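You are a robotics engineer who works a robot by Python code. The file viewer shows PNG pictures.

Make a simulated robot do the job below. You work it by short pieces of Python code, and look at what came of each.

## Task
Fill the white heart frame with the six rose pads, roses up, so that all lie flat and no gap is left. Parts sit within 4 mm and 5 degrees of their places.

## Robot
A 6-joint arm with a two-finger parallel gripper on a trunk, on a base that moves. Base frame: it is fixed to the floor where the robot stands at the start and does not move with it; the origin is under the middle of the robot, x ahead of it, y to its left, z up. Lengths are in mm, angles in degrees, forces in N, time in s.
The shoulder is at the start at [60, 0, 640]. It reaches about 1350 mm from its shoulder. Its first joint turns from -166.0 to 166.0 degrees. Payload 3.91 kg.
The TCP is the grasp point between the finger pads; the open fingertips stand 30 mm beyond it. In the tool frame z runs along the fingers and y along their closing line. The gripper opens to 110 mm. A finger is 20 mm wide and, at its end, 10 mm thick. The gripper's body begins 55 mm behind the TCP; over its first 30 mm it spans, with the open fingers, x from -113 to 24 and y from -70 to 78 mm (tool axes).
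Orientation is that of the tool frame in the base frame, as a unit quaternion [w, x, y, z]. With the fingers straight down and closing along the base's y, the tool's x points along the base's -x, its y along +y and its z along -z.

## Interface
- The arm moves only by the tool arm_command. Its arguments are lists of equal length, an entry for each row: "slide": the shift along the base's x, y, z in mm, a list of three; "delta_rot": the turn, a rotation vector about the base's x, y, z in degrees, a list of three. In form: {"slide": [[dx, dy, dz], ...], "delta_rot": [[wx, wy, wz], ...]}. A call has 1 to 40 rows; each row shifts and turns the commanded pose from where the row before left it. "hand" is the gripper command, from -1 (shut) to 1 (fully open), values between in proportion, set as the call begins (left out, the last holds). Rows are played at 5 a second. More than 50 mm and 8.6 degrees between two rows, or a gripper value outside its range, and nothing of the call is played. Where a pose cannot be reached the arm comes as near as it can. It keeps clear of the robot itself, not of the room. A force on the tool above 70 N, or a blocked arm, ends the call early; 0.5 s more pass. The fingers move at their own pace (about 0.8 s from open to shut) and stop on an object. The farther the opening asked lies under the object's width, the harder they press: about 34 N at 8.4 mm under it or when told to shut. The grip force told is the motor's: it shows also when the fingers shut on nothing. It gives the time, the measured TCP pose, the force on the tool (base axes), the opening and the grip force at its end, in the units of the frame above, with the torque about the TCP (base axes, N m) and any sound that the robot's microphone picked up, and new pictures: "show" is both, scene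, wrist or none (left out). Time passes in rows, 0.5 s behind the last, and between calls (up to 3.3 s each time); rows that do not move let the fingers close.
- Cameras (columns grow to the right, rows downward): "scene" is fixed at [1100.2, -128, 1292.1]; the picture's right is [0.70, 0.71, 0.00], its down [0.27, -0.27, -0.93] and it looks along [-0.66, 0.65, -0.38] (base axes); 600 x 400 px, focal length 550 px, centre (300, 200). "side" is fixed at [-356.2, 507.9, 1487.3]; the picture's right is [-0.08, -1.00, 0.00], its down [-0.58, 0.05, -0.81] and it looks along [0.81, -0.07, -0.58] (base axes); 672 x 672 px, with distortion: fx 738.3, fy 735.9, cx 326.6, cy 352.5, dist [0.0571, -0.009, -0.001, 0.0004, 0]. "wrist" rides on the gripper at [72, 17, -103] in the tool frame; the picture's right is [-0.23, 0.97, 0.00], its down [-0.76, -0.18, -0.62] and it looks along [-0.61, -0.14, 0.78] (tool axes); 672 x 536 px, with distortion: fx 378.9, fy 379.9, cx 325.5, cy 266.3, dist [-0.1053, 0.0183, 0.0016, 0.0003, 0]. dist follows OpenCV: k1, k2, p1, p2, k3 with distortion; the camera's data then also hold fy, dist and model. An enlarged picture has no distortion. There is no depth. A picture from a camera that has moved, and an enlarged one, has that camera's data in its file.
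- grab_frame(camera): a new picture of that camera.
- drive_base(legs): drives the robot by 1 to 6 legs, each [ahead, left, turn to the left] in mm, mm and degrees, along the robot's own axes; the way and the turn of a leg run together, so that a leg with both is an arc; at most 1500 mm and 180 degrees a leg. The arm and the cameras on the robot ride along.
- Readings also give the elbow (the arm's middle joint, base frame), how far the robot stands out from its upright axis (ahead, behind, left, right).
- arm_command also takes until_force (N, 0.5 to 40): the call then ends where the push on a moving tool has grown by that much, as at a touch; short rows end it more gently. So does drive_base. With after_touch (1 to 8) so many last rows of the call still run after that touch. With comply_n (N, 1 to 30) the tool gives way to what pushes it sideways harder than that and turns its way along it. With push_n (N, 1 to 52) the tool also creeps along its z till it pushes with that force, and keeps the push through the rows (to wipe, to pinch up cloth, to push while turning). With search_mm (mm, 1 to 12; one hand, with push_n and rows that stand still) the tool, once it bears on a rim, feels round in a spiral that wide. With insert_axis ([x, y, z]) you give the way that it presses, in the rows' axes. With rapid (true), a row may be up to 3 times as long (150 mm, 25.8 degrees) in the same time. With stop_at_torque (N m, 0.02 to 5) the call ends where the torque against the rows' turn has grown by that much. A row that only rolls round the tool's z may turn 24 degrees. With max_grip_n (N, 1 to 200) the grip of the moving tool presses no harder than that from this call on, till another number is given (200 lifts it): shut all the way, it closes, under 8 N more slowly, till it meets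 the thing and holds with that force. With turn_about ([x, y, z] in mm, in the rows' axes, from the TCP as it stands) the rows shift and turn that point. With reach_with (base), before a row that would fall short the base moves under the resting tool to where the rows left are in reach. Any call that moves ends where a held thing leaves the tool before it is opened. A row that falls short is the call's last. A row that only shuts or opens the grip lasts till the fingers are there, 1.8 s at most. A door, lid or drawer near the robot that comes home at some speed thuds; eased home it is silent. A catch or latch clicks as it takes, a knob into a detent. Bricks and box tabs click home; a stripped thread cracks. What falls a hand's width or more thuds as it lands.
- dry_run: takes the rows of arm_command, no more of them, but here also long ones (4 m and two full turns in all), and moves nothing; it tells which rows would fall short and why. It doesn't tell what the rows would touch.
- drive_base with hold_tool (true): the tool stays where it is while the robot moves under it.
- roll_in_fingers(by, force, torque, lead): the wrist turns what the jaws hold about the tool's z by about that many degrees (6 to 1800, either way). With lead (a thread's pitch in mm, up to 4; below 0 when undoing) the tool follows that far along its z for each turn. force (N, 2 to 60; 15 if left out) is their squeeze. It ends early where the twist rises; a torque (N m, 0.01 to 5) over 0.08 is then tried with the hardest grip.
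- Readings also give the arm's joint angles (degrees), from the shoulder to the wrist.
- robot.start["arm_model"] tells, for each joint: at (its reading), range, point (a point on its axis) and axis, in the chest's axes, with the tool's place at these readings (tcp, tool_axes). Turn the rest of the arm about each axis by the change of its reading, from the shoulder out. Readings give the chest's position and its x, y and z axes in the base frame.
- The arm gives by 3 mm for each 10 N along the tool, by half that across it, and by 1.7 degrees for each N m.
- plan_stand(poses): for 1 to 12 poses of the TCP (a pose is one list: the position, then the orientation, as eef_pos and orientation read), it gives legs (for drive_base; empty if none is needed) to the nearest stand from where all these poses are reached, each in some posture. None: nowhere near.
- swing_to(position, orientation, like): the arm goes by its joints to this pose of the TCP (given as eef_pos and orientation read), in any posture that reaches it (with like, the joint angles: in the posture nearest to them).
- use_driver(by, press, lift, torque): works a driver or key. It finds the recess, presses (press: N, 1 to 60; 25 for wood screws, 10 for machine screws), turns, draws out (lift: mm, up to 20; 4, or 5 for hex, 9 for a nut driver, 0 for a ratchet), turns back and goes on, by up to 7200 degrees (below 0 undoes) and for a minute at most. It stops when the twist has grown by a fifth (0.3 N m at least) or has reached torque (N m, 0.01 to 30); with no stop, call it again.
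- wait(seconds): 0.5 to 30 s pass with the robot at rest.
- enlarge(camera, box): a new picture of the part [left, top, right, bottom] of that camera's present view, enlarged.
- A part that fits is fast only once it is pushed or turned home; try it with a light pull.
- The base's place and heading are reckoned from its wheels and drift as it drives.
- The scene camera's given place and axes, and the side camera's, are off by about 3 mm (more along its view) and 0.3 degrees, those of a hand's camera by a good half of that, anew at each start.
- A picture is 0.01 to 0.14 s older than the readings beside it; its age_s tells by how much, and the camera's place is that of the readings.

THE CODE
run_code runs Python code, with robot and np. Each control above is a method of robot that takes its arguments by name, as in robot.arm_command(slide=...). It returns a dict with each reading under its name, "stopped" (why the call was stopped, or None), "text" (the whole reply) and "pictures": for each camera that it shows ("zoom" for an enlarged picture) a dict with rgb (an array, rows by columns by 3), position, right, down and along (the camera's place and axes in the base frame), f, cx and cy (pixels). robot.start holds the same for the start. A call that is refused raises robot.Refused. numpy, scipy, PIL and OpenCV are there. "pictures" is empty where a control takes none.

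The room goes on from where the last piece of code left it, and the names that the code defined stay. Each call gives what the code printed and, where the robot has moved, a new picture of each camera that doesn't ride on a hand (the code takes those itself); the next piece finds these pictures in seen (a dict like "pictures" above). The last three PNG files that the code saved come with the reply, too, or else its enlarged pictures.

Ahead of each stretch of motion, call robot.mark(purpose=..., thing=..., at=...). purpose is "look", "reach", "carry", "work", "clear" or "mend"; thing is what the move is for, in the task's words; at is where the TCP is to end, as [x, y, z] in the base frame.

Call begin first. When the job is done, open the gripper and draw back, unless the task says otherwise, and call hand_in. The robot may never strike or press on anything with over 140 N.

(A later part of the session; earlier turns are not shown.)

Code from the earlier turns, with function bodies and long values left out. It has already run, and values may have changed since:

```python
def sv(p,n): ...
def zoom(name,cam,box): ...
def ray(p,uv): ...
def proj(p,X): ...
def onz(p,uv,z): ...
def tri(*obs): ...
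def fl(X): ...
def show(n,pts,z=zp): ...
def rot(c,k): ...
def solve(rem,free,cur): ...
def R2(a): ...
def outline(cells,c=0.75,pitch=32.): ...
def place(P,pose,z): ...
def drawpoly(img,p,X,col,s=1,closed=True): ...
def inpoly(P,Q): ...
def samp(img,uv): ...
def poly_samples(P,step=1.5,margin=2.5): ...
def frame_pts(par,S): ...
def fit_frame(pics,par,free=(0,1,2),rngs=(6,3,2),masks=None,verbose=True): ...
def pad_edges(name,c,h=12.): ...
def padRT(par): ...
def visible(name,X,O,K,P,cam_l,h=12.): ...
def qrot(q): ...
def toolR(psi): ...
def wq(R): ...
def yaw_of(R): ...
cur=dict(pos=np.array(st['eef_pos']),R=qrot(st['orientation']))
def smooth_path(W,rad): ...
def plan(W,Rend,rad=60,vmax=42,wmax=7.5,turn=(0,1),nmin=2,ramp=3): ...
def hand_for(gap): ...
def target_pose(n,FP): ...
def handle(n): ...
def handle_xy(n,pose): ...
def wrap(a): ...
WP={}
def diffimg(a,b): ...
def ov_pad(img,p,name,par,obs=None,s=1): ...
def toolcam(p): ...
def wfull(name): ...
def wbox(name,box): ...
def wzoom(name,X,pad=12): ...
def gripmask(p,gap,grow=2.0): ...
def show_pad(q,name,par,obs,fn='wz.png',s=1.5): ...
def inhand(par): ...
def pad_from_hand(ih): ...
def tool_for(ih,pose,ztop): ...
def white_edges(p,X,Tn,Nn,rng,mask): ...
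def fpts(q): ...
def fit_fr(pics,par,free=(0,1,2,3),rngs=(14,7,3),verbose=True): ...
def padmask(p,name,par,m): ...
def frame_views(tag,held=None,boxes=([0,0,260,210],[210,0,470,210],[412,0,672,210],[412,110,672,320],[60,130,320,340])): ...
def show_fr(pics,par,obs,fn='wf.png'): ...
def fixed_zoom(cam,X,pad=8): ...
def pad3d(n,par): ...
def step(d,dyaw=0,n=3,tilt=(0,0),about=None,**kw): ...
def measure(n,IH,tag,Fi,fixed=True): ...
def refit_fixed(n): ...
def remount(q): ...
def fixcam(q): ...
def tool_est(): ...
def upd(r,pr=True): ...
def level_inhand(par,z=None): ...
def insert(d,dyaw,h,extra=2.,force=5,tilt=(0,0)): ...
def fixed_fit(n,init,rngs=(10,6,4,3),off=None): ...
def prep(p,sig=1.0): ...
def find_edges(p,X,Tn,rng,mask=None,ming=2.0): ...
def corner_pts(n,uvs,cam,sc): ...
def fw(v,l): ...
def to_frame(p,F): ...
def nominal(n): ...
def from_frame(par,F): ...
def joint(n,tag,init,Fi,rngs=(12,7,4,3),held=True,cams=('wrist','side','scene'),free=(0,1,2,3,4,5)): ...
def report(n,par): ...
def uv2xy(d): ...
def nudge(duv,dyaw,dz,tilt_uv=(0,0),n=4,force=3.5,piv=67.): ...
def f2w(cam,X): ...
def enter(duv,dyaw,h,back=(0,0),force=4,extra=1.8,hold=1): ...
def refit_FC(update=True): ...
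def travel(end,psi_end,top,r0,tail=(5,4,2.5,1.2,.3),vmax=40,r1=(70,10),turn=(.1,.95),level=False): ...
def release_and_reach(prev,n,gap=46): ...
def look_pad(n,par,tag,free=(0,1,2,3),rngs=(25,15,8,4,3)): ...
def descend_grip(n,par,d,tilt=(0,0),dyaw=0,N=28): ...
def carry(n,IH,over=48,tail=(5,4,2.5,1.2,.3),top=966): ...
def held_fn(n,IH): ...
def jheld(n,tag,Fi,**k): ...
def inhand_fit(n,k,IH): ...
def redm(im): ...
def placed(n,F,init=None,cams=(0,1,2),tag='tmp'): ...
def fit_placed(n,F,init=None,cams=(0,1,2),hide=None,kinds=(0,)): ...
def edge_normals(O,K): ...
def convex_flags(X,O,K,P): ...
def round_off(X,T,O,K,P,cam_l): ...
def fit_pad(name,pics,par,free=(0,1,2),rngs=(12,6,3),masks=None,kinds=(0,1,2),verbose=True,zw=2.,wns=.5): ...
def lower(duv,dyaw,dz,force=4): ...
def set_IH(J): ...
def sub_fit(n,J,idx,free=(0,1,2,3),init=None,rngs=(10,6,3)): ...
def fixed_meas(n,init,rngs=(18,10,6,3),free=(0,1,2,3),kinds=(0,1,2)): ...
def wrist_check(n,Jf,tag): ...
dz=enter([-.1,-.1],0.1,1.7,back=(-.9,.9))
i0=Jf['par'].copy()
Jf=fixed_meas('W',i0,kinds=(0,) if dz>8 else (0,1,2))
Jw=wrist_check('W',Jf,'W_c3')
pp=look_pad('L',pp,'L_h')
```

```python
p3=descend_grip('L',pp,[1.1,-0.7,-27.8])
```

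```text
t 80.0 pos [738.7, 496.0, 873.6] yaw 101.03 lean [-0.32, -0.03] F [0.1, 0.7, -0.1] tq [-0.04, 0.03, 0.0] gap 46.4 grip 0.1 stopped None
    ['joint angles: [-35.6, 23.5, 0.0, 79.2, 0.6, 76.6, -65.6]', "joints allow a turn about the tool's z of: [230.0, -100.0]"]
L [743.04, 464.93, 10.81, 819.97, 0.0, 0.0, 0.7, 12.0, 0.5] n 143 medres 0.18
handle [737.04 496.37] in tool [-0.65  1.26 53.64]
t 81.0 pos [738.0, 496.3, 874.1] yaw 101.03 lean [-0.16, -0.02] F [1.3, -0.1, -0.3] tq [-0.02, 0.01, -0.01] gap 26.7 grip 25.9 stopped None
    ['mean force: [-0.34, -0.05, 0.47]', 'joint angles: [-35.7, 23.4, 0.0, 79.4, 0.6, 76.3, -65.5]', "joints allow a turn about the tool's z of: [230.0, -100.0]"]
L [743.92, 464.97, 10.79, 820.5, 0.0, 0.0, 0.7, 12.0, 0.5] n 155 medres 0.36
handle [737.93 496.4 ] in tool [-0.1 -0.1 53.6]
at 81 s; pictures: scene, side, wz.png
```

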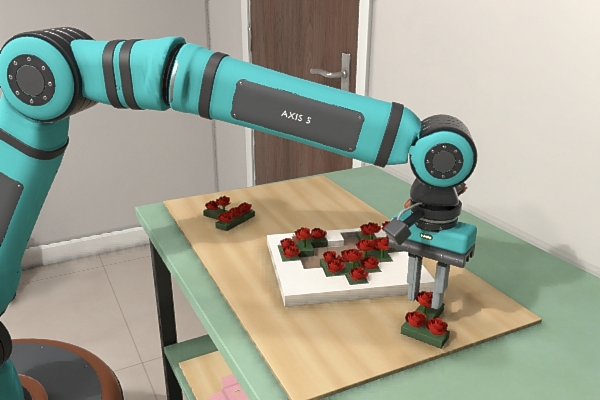

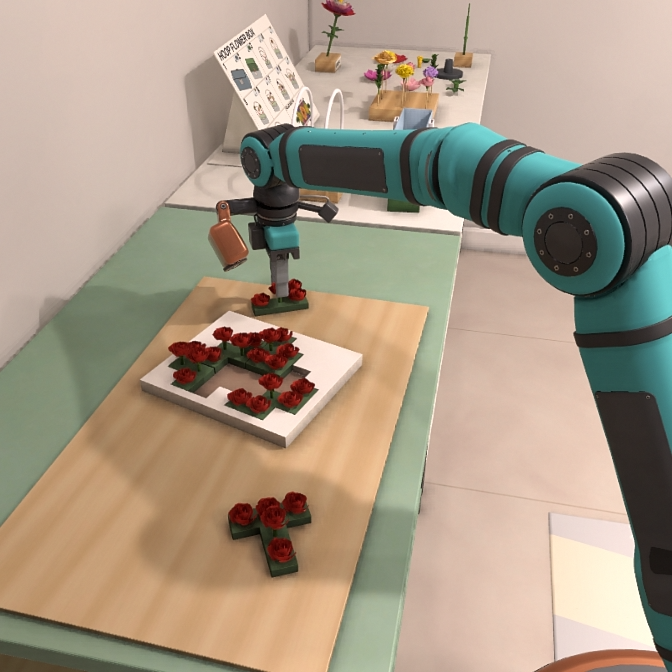

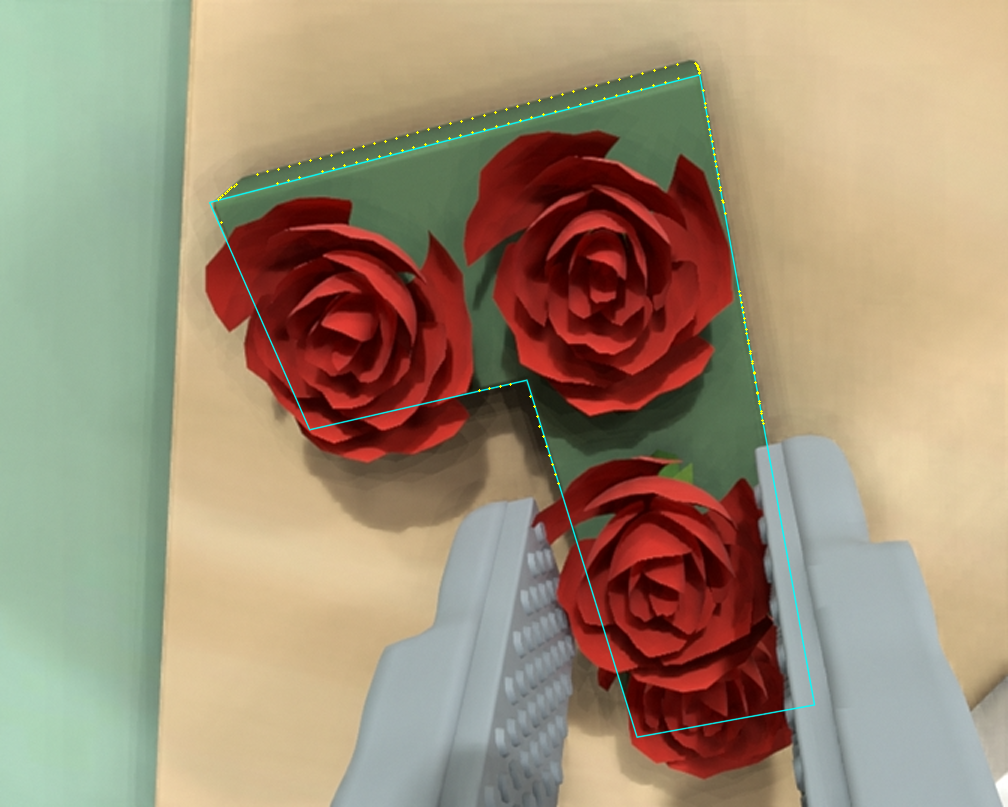

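```python
IH=level_inhand(p3,53.7)
FE=np.array([540.9,540.9,55.58,827.8,0,0,.51,.56,.12])
carry('L',IH,over=46,tail=(4,3.5,2.5,1.5,.8,.2),top=964)
Jf=fixed_meas('L',held_fn('L',IH)(FE),rngs=(24,14,8,4,3)); Jw=wrist_check('L',Jf,'L_c1')
```

```text
17 [509.47 523.52 939.6 ] 55.82657864704316
t 84.5 pos [509.3, 522.4, 942.0] yaw 55.79 lean [-0.26, 0.25] F [-0.1, -0.1, -0.1] tq [0.0, -0.01, 0.04] gap 26.7 grip 25.5 stopped None
    ['joint angles: [-48.9, 7.6, 0.0, 94.1, 0.5, 77.3, -7.0]', "joints allow a turn about the tool's z of: [170.0, -160.0]"]
L [-64.28, 16.54, 270.17, 59.65, 0.0, 0.0, 0.7, 12.0, 0.5] n 285 medres 0.44
L handle du,dv [-0.28  0.63] bottom over rim 47.65 yaw 0.17 tilt [0. 0.]  corners du -0.32..-0.14 dv 0.49..0.77 z 47.65..47.65
L [491.08, 496.09, -34.17, 888.27, 0.25, 0.26, 0.7, 12.0, 0.5] n 105 medres 0.49
handle [509.05 522.56] in tool [ 0.06 -0.04 53.73]
frame [541.3, 539.84, 55.53, 828.08, 0.0, 0.0, 0.51, 0.56, 0.12] n 499 medres 0.18
wrist: L handle du,dv [-0.5   0.81] bottom over rim 48.19 yaw 0.29 tilt [0. 0.]  corners du -0.57..-0.25 dv 0.57..1.06 z 48.19..48.19
at 85 s; pictures: scene, side, fx.png, wz.png
```

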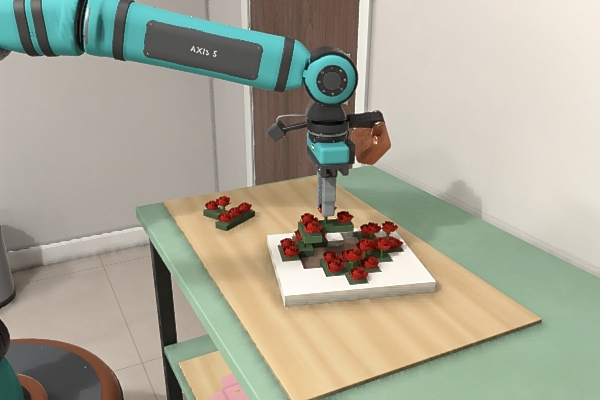

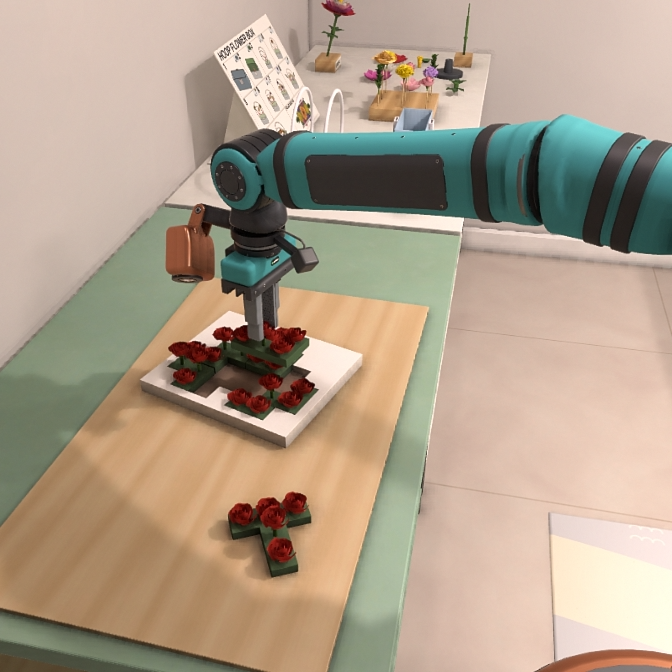

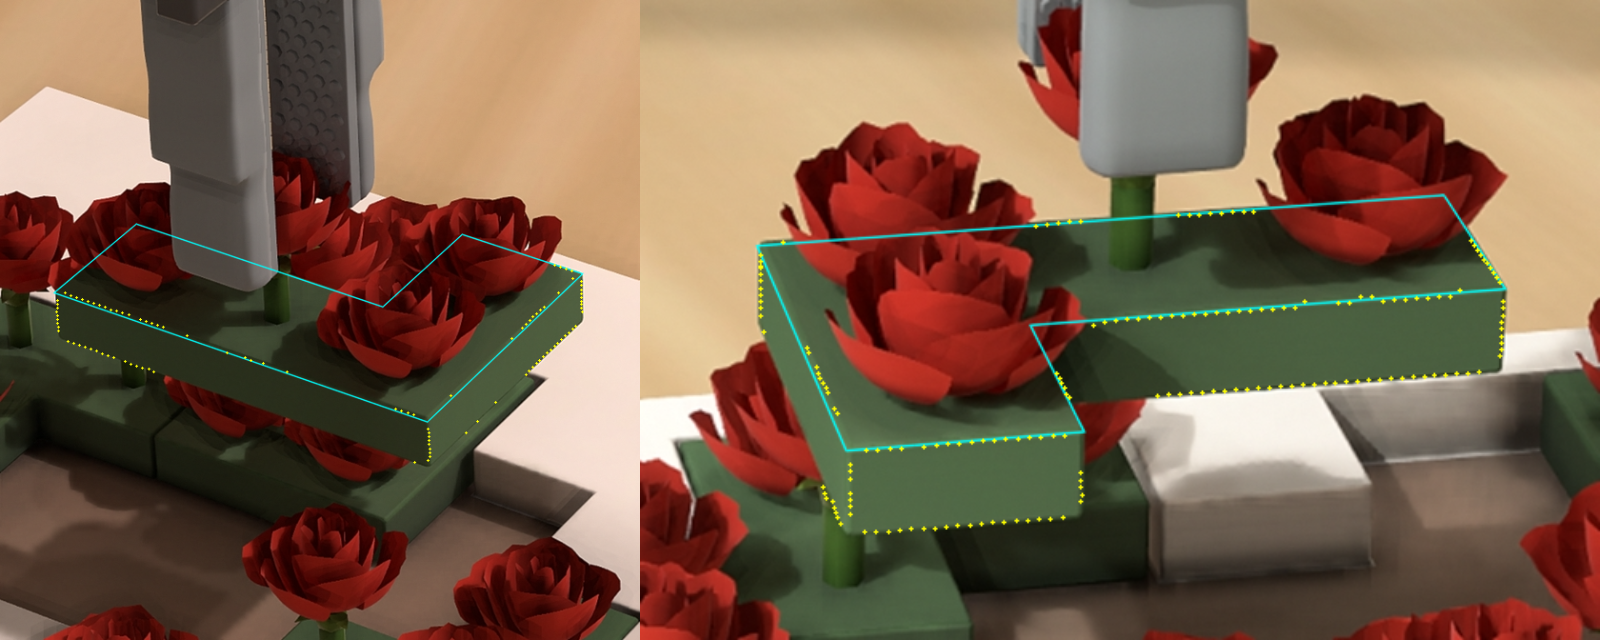

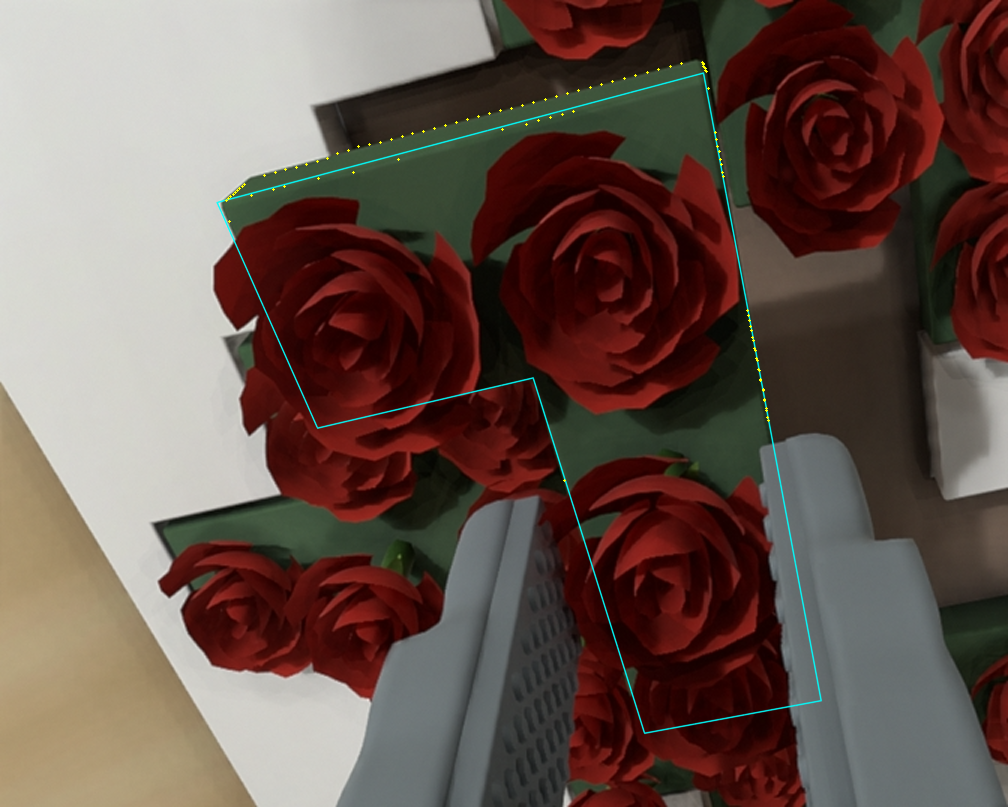

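```python
IH=inhand(Jw['pw'])
lower([1.0,-.15],-.1,45.3)
i0=Jf['par'].copy(); i0[:4]+=[.9,-.5,0,-45.5]
Jf=fixed_meas('L',i0); Jw=wrist_check('L',Jf,'L_c2')
```

```text
t 87.5 pos [510.0, 524.1, 894.7] yaw 55.79 lean [-0.26, 0.25] F [-0.9, 0.4, 0.1] tq [-0.02, 0.0, 0.01] gap 26.7 grip 26.0 stopped None
    ['joint angles: [-48.9, 8.5, 0.0, 98.0, 0.5, 72.5, -7.1]', "joints allow a turn about the tool's z of: [170.0, -160.0]"]
L [-63.09, 16.07, 270.2, 12.34, 0.0, 0.0, 0.7, 12.0, 0.5] n 249 medres 0.45
L handle du,dv [0.91 0.19] bottom over rim 0.34 yaw 0.20 tilt [0. 0.]  corners du 0.86..1.08 dv 0.02..0.35 z 0.34..0.34
L [491.66, 497.88, -34.61, 840.97, 0.25, 0.26, 0.7, 12.0, 0.5] n 112 medres 0.30
handle [509.83 524.22] in tool [ 0.05 -0.13 53.73]
frame [541.15, 540.58, 55.51, 828.12, 0.0, 0.0, 0.51, 0.56, 0.12] n 399 medres 0.21
wrist: L handle du,dv [0.78 0.55] bottom over rim 0.84 yaw -0.12 tilt [0. 0.]  corners du 0.68..0.81 dv 0.45..0.64 z 0.84..0.84
at 87 s; pictures: scene, side, fx.png, wz.png
```

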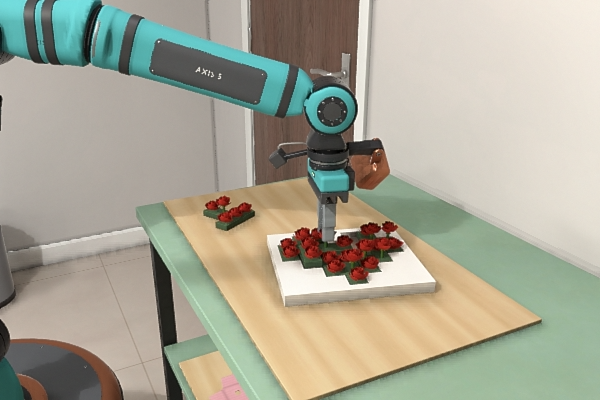

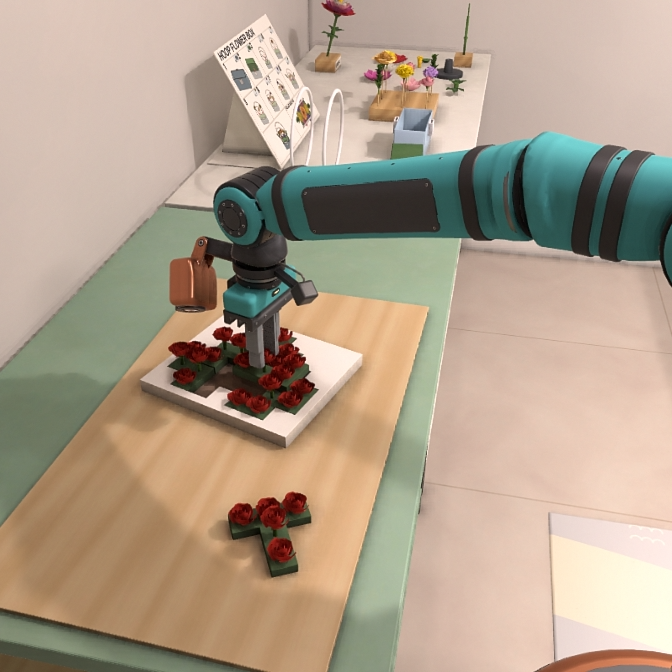

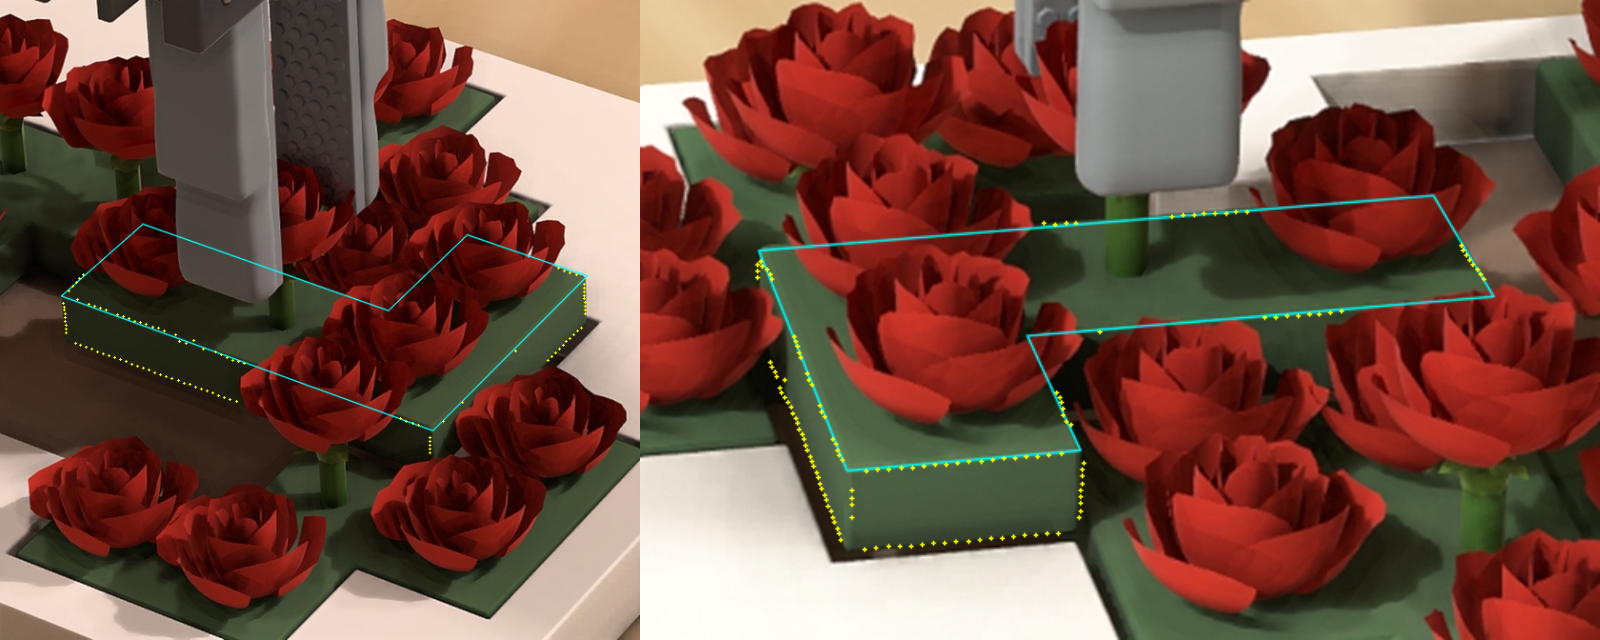

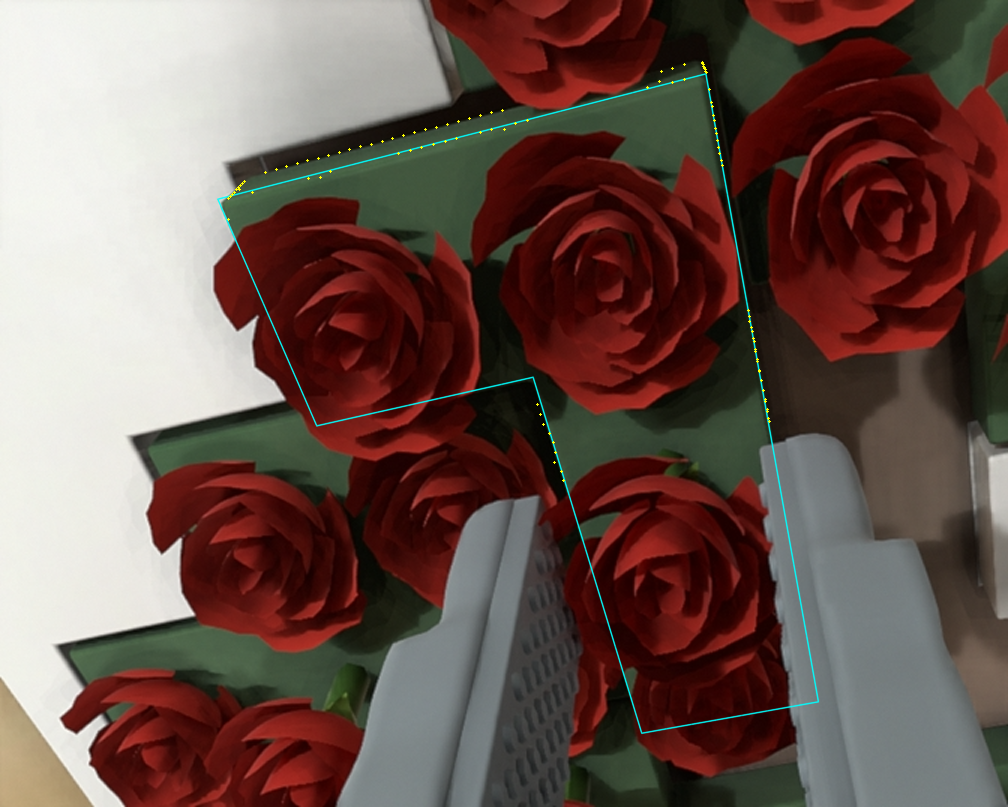

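```python
def enter(duv,dyaw,h,back=(0,0),force=4,extra=1.8):
    d=uv2xy(duv); b=uv2xy(back); tot=h+12.4+extra
    zs=[.3,.6,.9,1.2]
    while sum(zs)<h+3: zs.append(1.5)
    rest=tot-sum(zs); k=int(np.ceil(rest/3.)); wb=np.r_[.5,.35,.15,np.zeros(k-3)]
    sl=[[0,0,-z] for z in zs]+[[b[0]*w,b[1]*w,-rest/k] for w in wb]
    sl[0][:2]=d*.7; sl[1][:2]=d*.3
    dr=[[0,0,dyaw]]+[[0,0,0]]*(len(sl)-1); z0=cur['pos'][2]
    upd(robot.arm_command(slide=np.round(np.array(sl,float),3).tolist(),delta_rot=np.round(dr,3).tolist(),until_force=force))
    print('went down %.1f of the %.1f to the floor'%(z0-cur['pos'][2],h+12.4)); return z0-cur['pos'][2]
dz=enter([0,0],0,0.6,back=(-1.5,-.9))
i0=Jf['par'].copy(); i0[3]=-.4 if dz>8 else i0[3]-dz
if dz>8: i0[:2]+=[-1.3,-.6]
Jf=fixed_meas('L',i0,kinds=(0,) if dz>8 else (0,1,2),rngs=(12,6,3)); Jw=wrist_check('L',Jf,'L_c3')
```

```text
t 90.0 pos [509.0, 522.4, 881.8] yaw 55.79 lean [-0.26, 0.25] F [-0.6, -0.5, 1.2] tq [-0.01, -0.04, -0.04] gap 26.7 grip 25.8 stopped stopped in row 9: the force on the tool changed by as much as was asked; the commanded pose now lies on the row's line, as far along as the tool got
    ['joint angles: [-48.9, 8.7, 0.0, 99.1, 0.5, 71.2, -7.1]', "joints allow a turn about the tool's z of: [170.0, -160.0]", "stopped in row 9: the force on the tool changed by as much as was asked; the commanded pose now lies on the row's line, as far along as the tool got"]
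went down 12.9 of the 13.0 to the floor
L [-64.84, 15.34, 270.64, -0.28, 0.0, 0.0, 0.7, 12.0, 0.5] n 114 medres 0.34
L handle du,dv [-0.85 -0.3 ] bottom over rim -12.28 yaw 0.64 tilt [0. 0.]  corners du -1.02..-0.31 dv -0.83..0.24 z -12.28..-12.28
L [491.74, 497.63, -34.45, 828.07, 0.25, 0.26, 0.7, 12.0, 0.5] n 85 medres 0.32
handle [509.84 524.02] in tool [-1.75 -0.12 53.73]
frame [540.4, 540.95, 55.54, 827.84, 0.0, 0.0, 0.51, 0.56, 0.12] n 337 medres 0.21
wrist: L handle du,dv [ 0.74 -0.39] bottom over rim -11.77 yaw 0.02 tilt [0. 0.]  corners du 0.74..0.76 dv -0.40..-0.37 z -11.77..-11.77
at 90 s; pictures: scene, side, fx.png, wz.png
```

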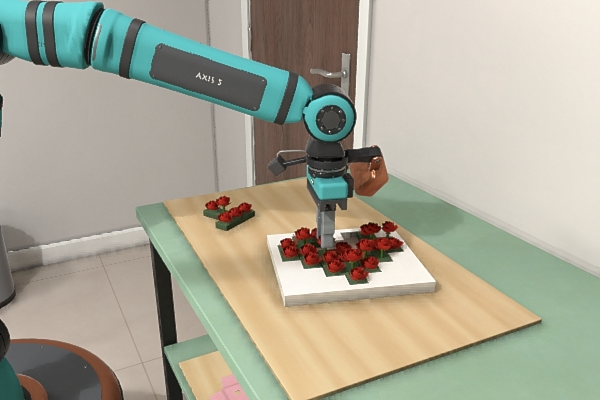

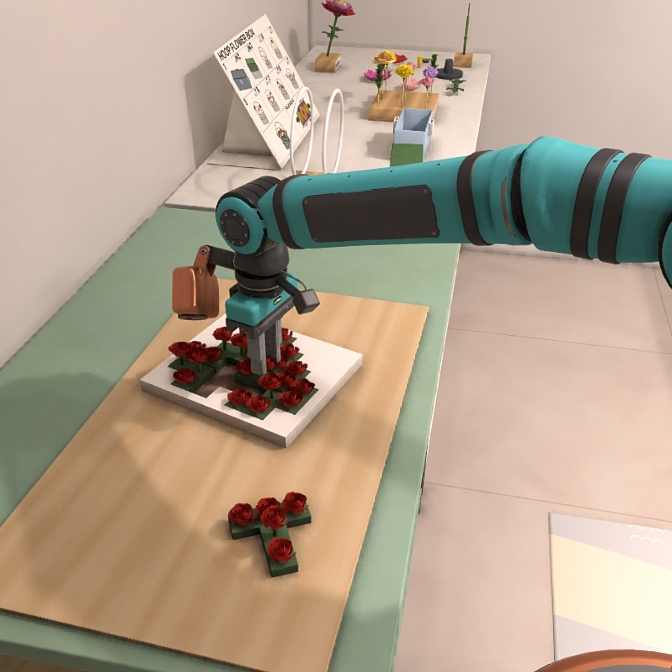

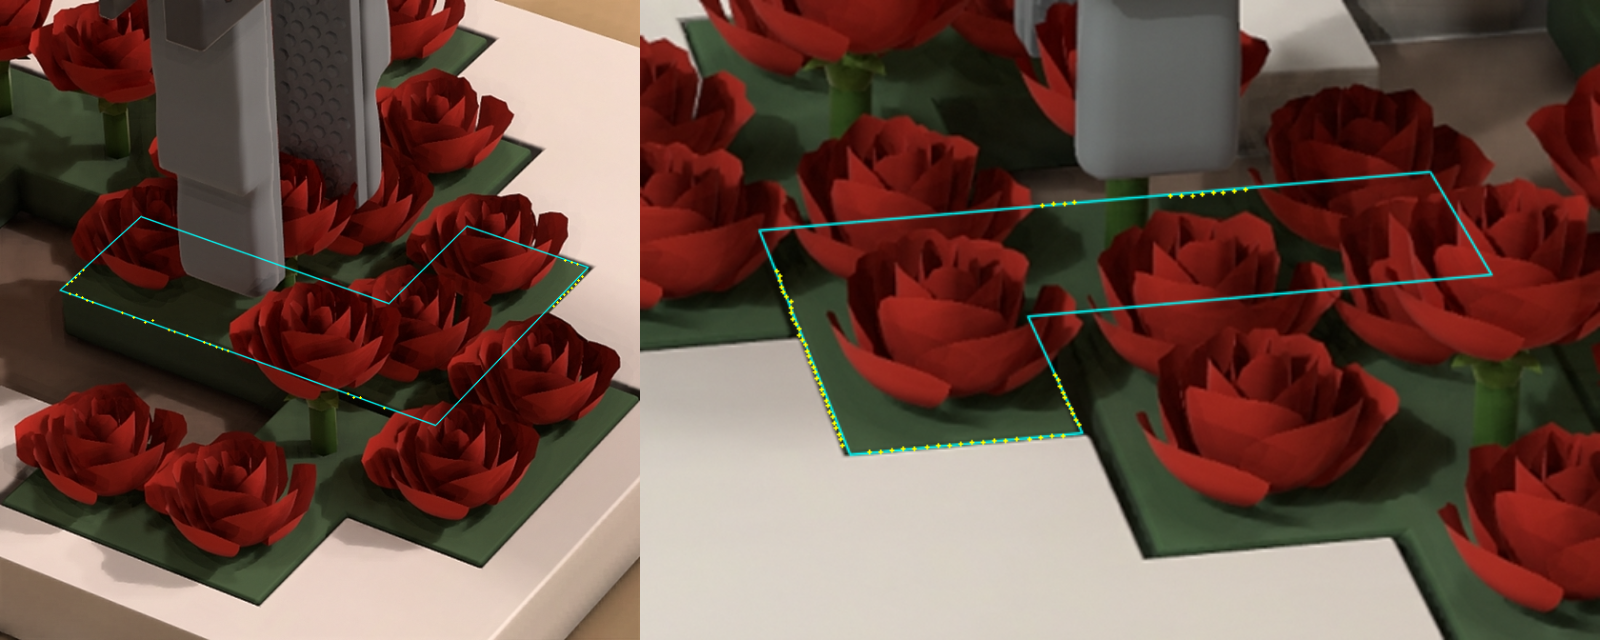

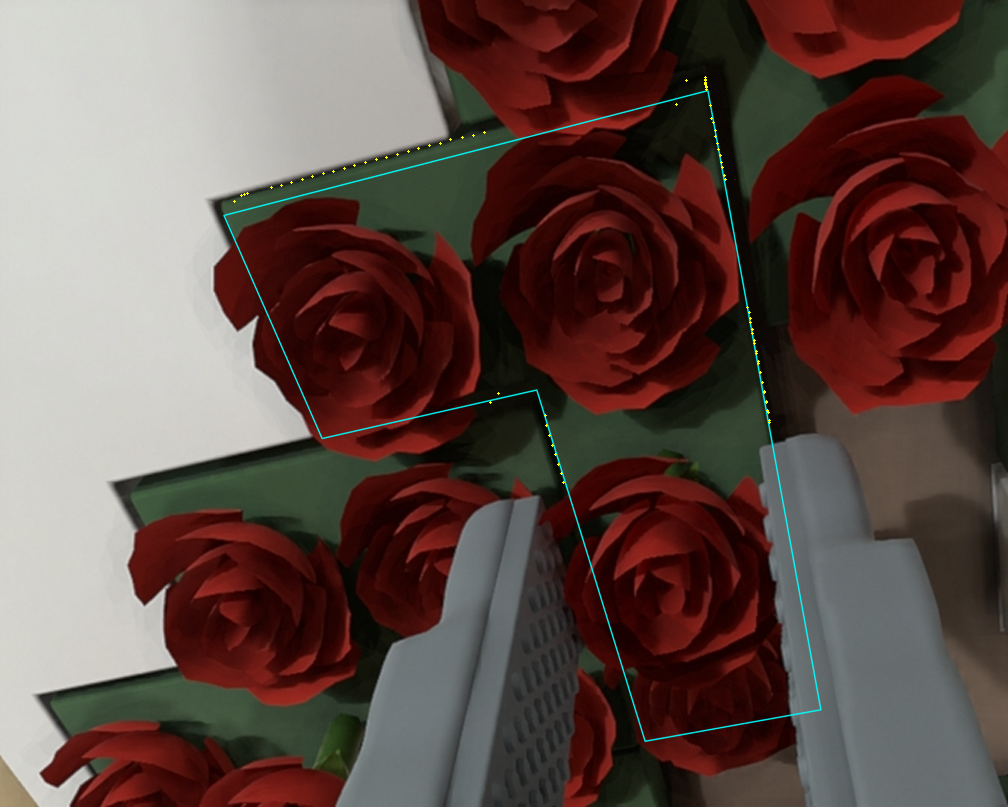

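```python
refit_fixed('T')
pp=release_and_reach('L','T')
pp=look_pad('T',pp,'T_h'); sv(WP['full'],'w.png')
```

```text
T [249.13, 525.57, 11.12, 820.42, 0.0, 0.0, 0.7, 12.0, 0.5] n 532 medres 0.57
t 91.5 pos [510.8, 520.6, 905.2] yaw 55.79 lean [-0.26, 0.25] F [-0.1, 0.6, 0.2] tq [0.03, 0.03, 0.0] gap 42.4 grip 0.1 stopped None
    ['joint angles: [-48.8, 8.1, 0.0, 97.2, 0.5, 73.7, -7.2]', "joints allow a turn about the tool's z of: [170.0, -160.0]"]
15 [221.73 518.2  874.5 ] 11.136949118555812
t 94.8 pos [220.7, 518.3, 904.0] yaw 11.02 lean [0.04, -0.46] F [0.7, -0.2, 0.2] tq [0.01, 0.02, -0.01] gap 46.5 grip 0.0 stopped None
    ['joint angles: [-73.1, -5.4, 0.0, 112.8, -0.3, 72.1, 62.2]', "joints allow a turn about the tool's z of: [110.0, -230.0]"]
T [252.15, 522.69, 11.47, 819.37, 0.0, 0.0, 0.7, 12.0, 0.5] n 158 medres 0.47
handle [220.79 516.33] in tool [ 0.22 -1.28 84.64]
at 95 s; pictures: scene, side, fb.png, wz.png, w.png
```

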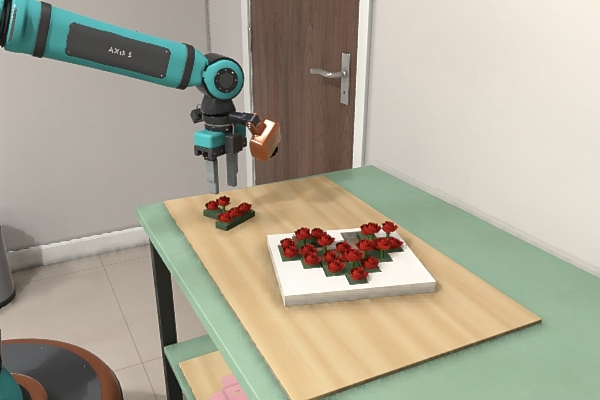

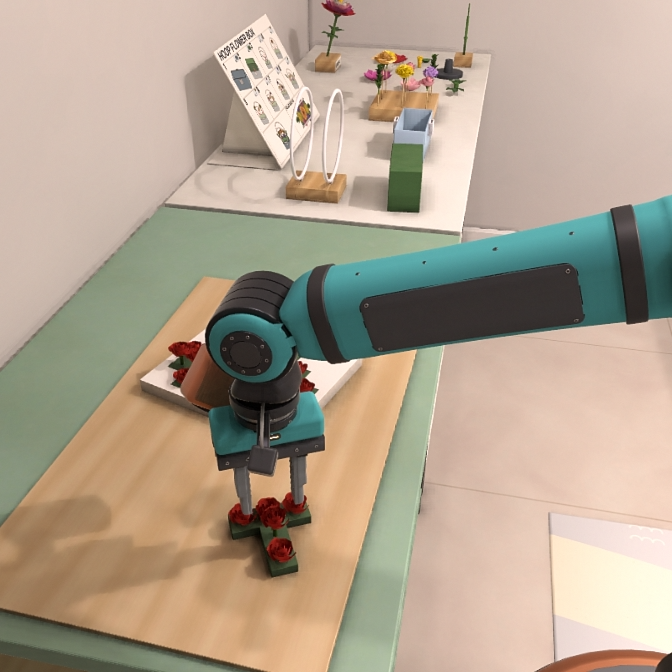

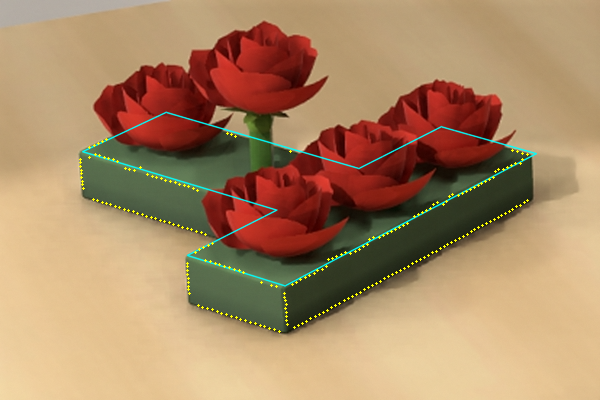

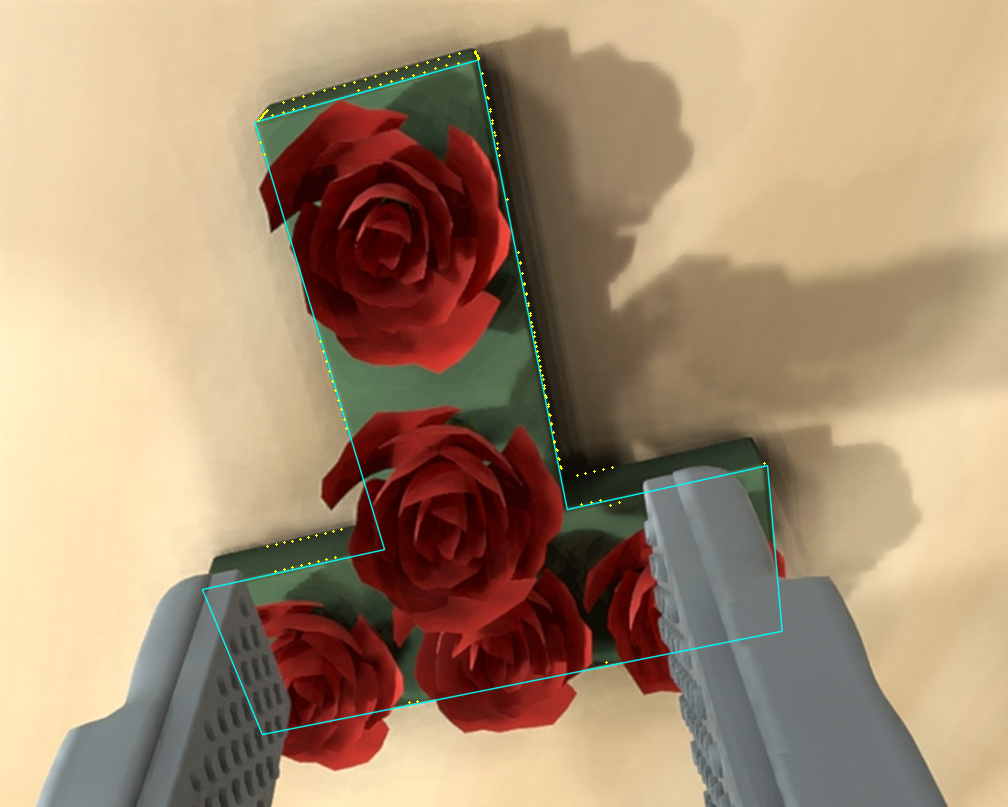

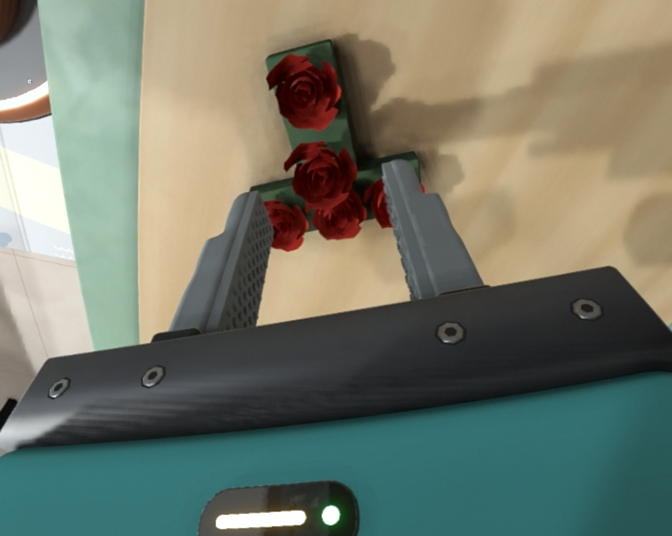

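```python
p3=descend_grip('T',pp,[0.1,-1.0,-28.3])
```

```text
t 96.4 pos [220.4, 519.6, 875.2] yaw 11.02 lean [0.04, -0.46] F [-1.3, 1.1, 0.2] tq [0.03, -0.01, -0.01] gap 46.5 grip 0.1 stopped None
    ['joint angles: [-73.2, -4.7, 0.0, 115.2, -0.4, 69.0, 62.3]', "joints allow a turn about the tool's z of: [110.0, -230.0]"]
T [252.09, 523.72, 11.39, 819.19, 0.0, 0.0, 0.7, 12.0, 0.5] n 155 medres 0.45
handle [220.72 517.4 ] in tool [ 0.06 -1.77 56.02]
t 97.4 pos [220.5, 517.4, 875.7] yaw 11.02 lean [0.04, -0.46] F [-0.7, 0.8, -0.2] tq [-0.01, 0.03, -0.01] gap 26.4 grip 26.1 stopped None
    ['mean force: [0.08, -0.2, -0.06]', 'joint angles: [-73.1, -4.8, 0.0, 115.3, -0.4, 68.9, 62.2]', "joints allow a turn about the tool's z of: [110.0, -230.0]"]
T [251.8, 523.18, 11.19, 819.32, 0.0, 0.0, 0.7, 12.0, 0.5] n 140 medres 0.42
handle [220.41 516.97] in tool [ 0.12  0.05 56.39]
at 97 s; pictures: scene, side, wz.png
```

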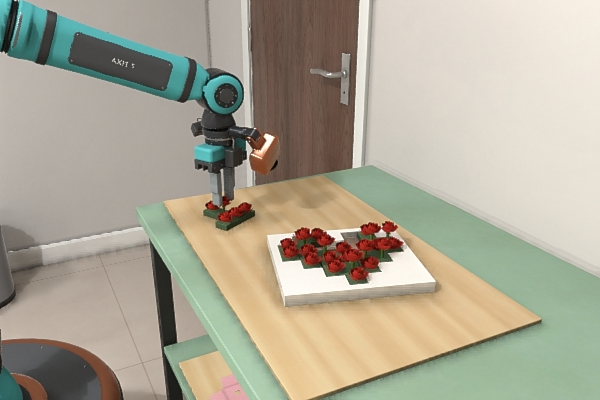

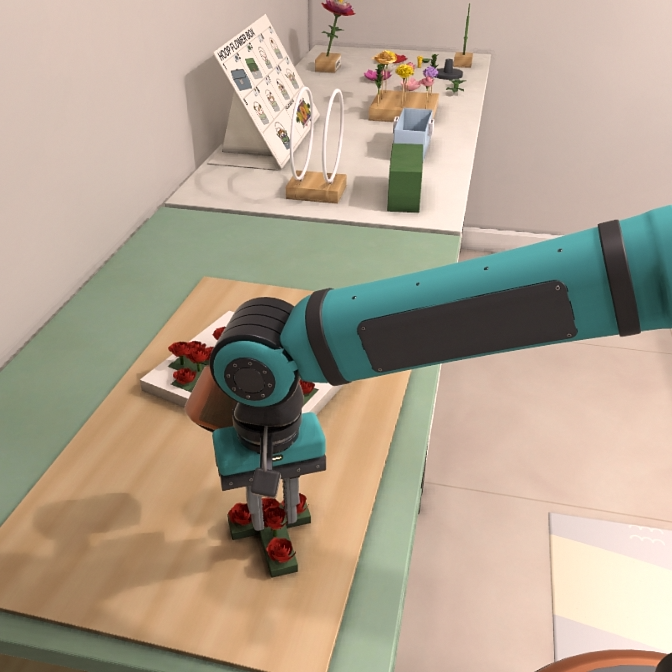

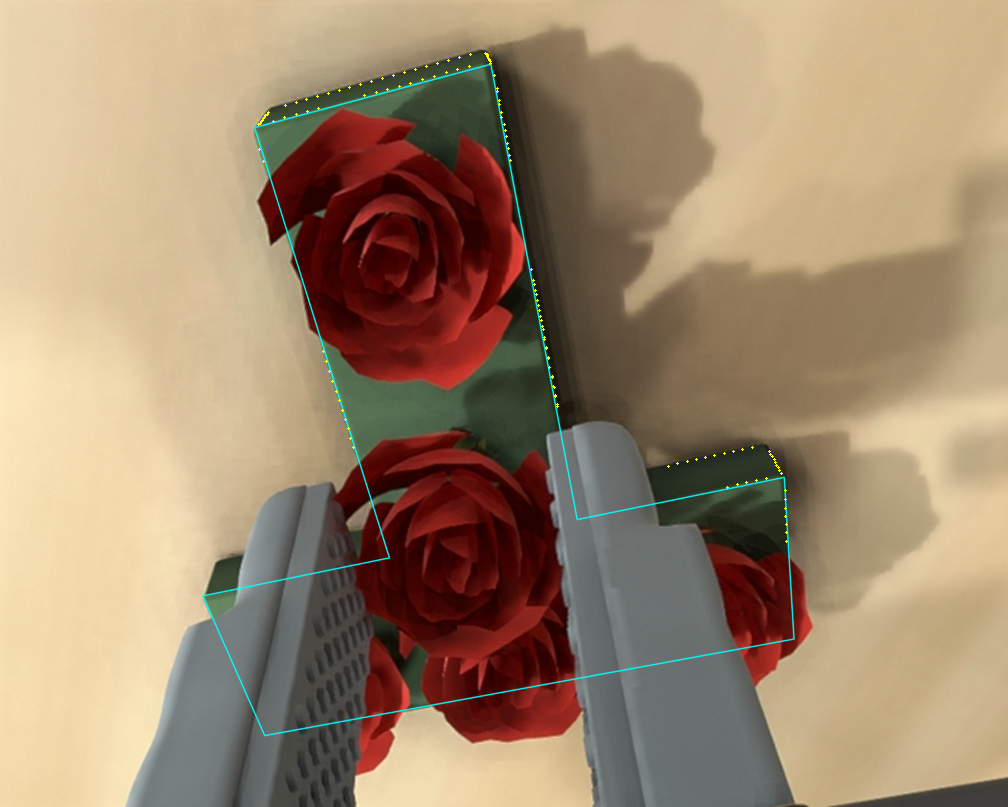

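```python
IH=level_inhand(p3,56.4)
carry('T',IH,over=46,tail=(4,3.5,2.5,1.5,.8,.2),top=966)
Jf=fixed_meas('T',held_fn('T',IH)(FE),rngs=(24,14,8,4,3)); Jw=wrist_check('T',Jf,'T_c1')
sub_fit('T',Jf,[0,1],free=(0,1,2,3,4,5),rngs=(4,3));
```

```text
18 [501.41 568.11 942.3 ] 55.408477027582016
t 101.4 pos [502.3, 567.7, 940.1] yaw 55.44 lean [0.36, 0.06] F [0.0, 0.5, -0.5] tq [0.0, -0.02, -0.04] gap 26.4 grip 25.9 stopped None
    ['joint angles: [-51.9, 10.4, 0.0, 90.6, -0.2, 77.7, -3.5]', "joints allow a turn about the tool's z of: [170.0, -170.0]"]
T [33.21, 46.97, 0.59, 56.52, 0.0, 0.0, 0.7, 12.0, 0.5] n 332 medres 0.50
T handle du,dv [ 1.21 -1.36] bottom over rim 44.52 yaw 0.59 tilt [0. 0.]  corners du 0.72..1.70 dv -1.84..-0.87 z 44.52..44.52
T [520.64, 593.73, 55.44, 883.84, 0.06, -0.36, 0.7, 12.0, 0.5] n 118 medres 0.33
handle [502.49 567.37] in tool [ 0.41 -0.09 56.26]
frame [540.46, 540.56, 55.56, 827.38, 0.0, 0.0, 0.51, 0.56, 0.12] n 374 medres 0.14
wrist: T handle du,dv [ 0.64 -1.52] bottom over rim 44.46 yaw -0.12 tilt [0. 0.]  corners du 0.54..0.74 dv -1.62..-1.42 z 44.46..44.46
T [33.21, 47.15, 0.84, 56.42, 0.26, 0.23, 0.7, 12.0, 0.5] n 335 medres 0.49
T handle du,dv [ 1.17 -1.26] bottom over rim 44.55 yaw 0.84 tilt [0.26 0.23]  corners du 0.47..1.86 dv -1.96..-0.57 z 44.14..44.81
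at 101 s; pictures: scene, side, fx.png, wz.png, sub.png
```

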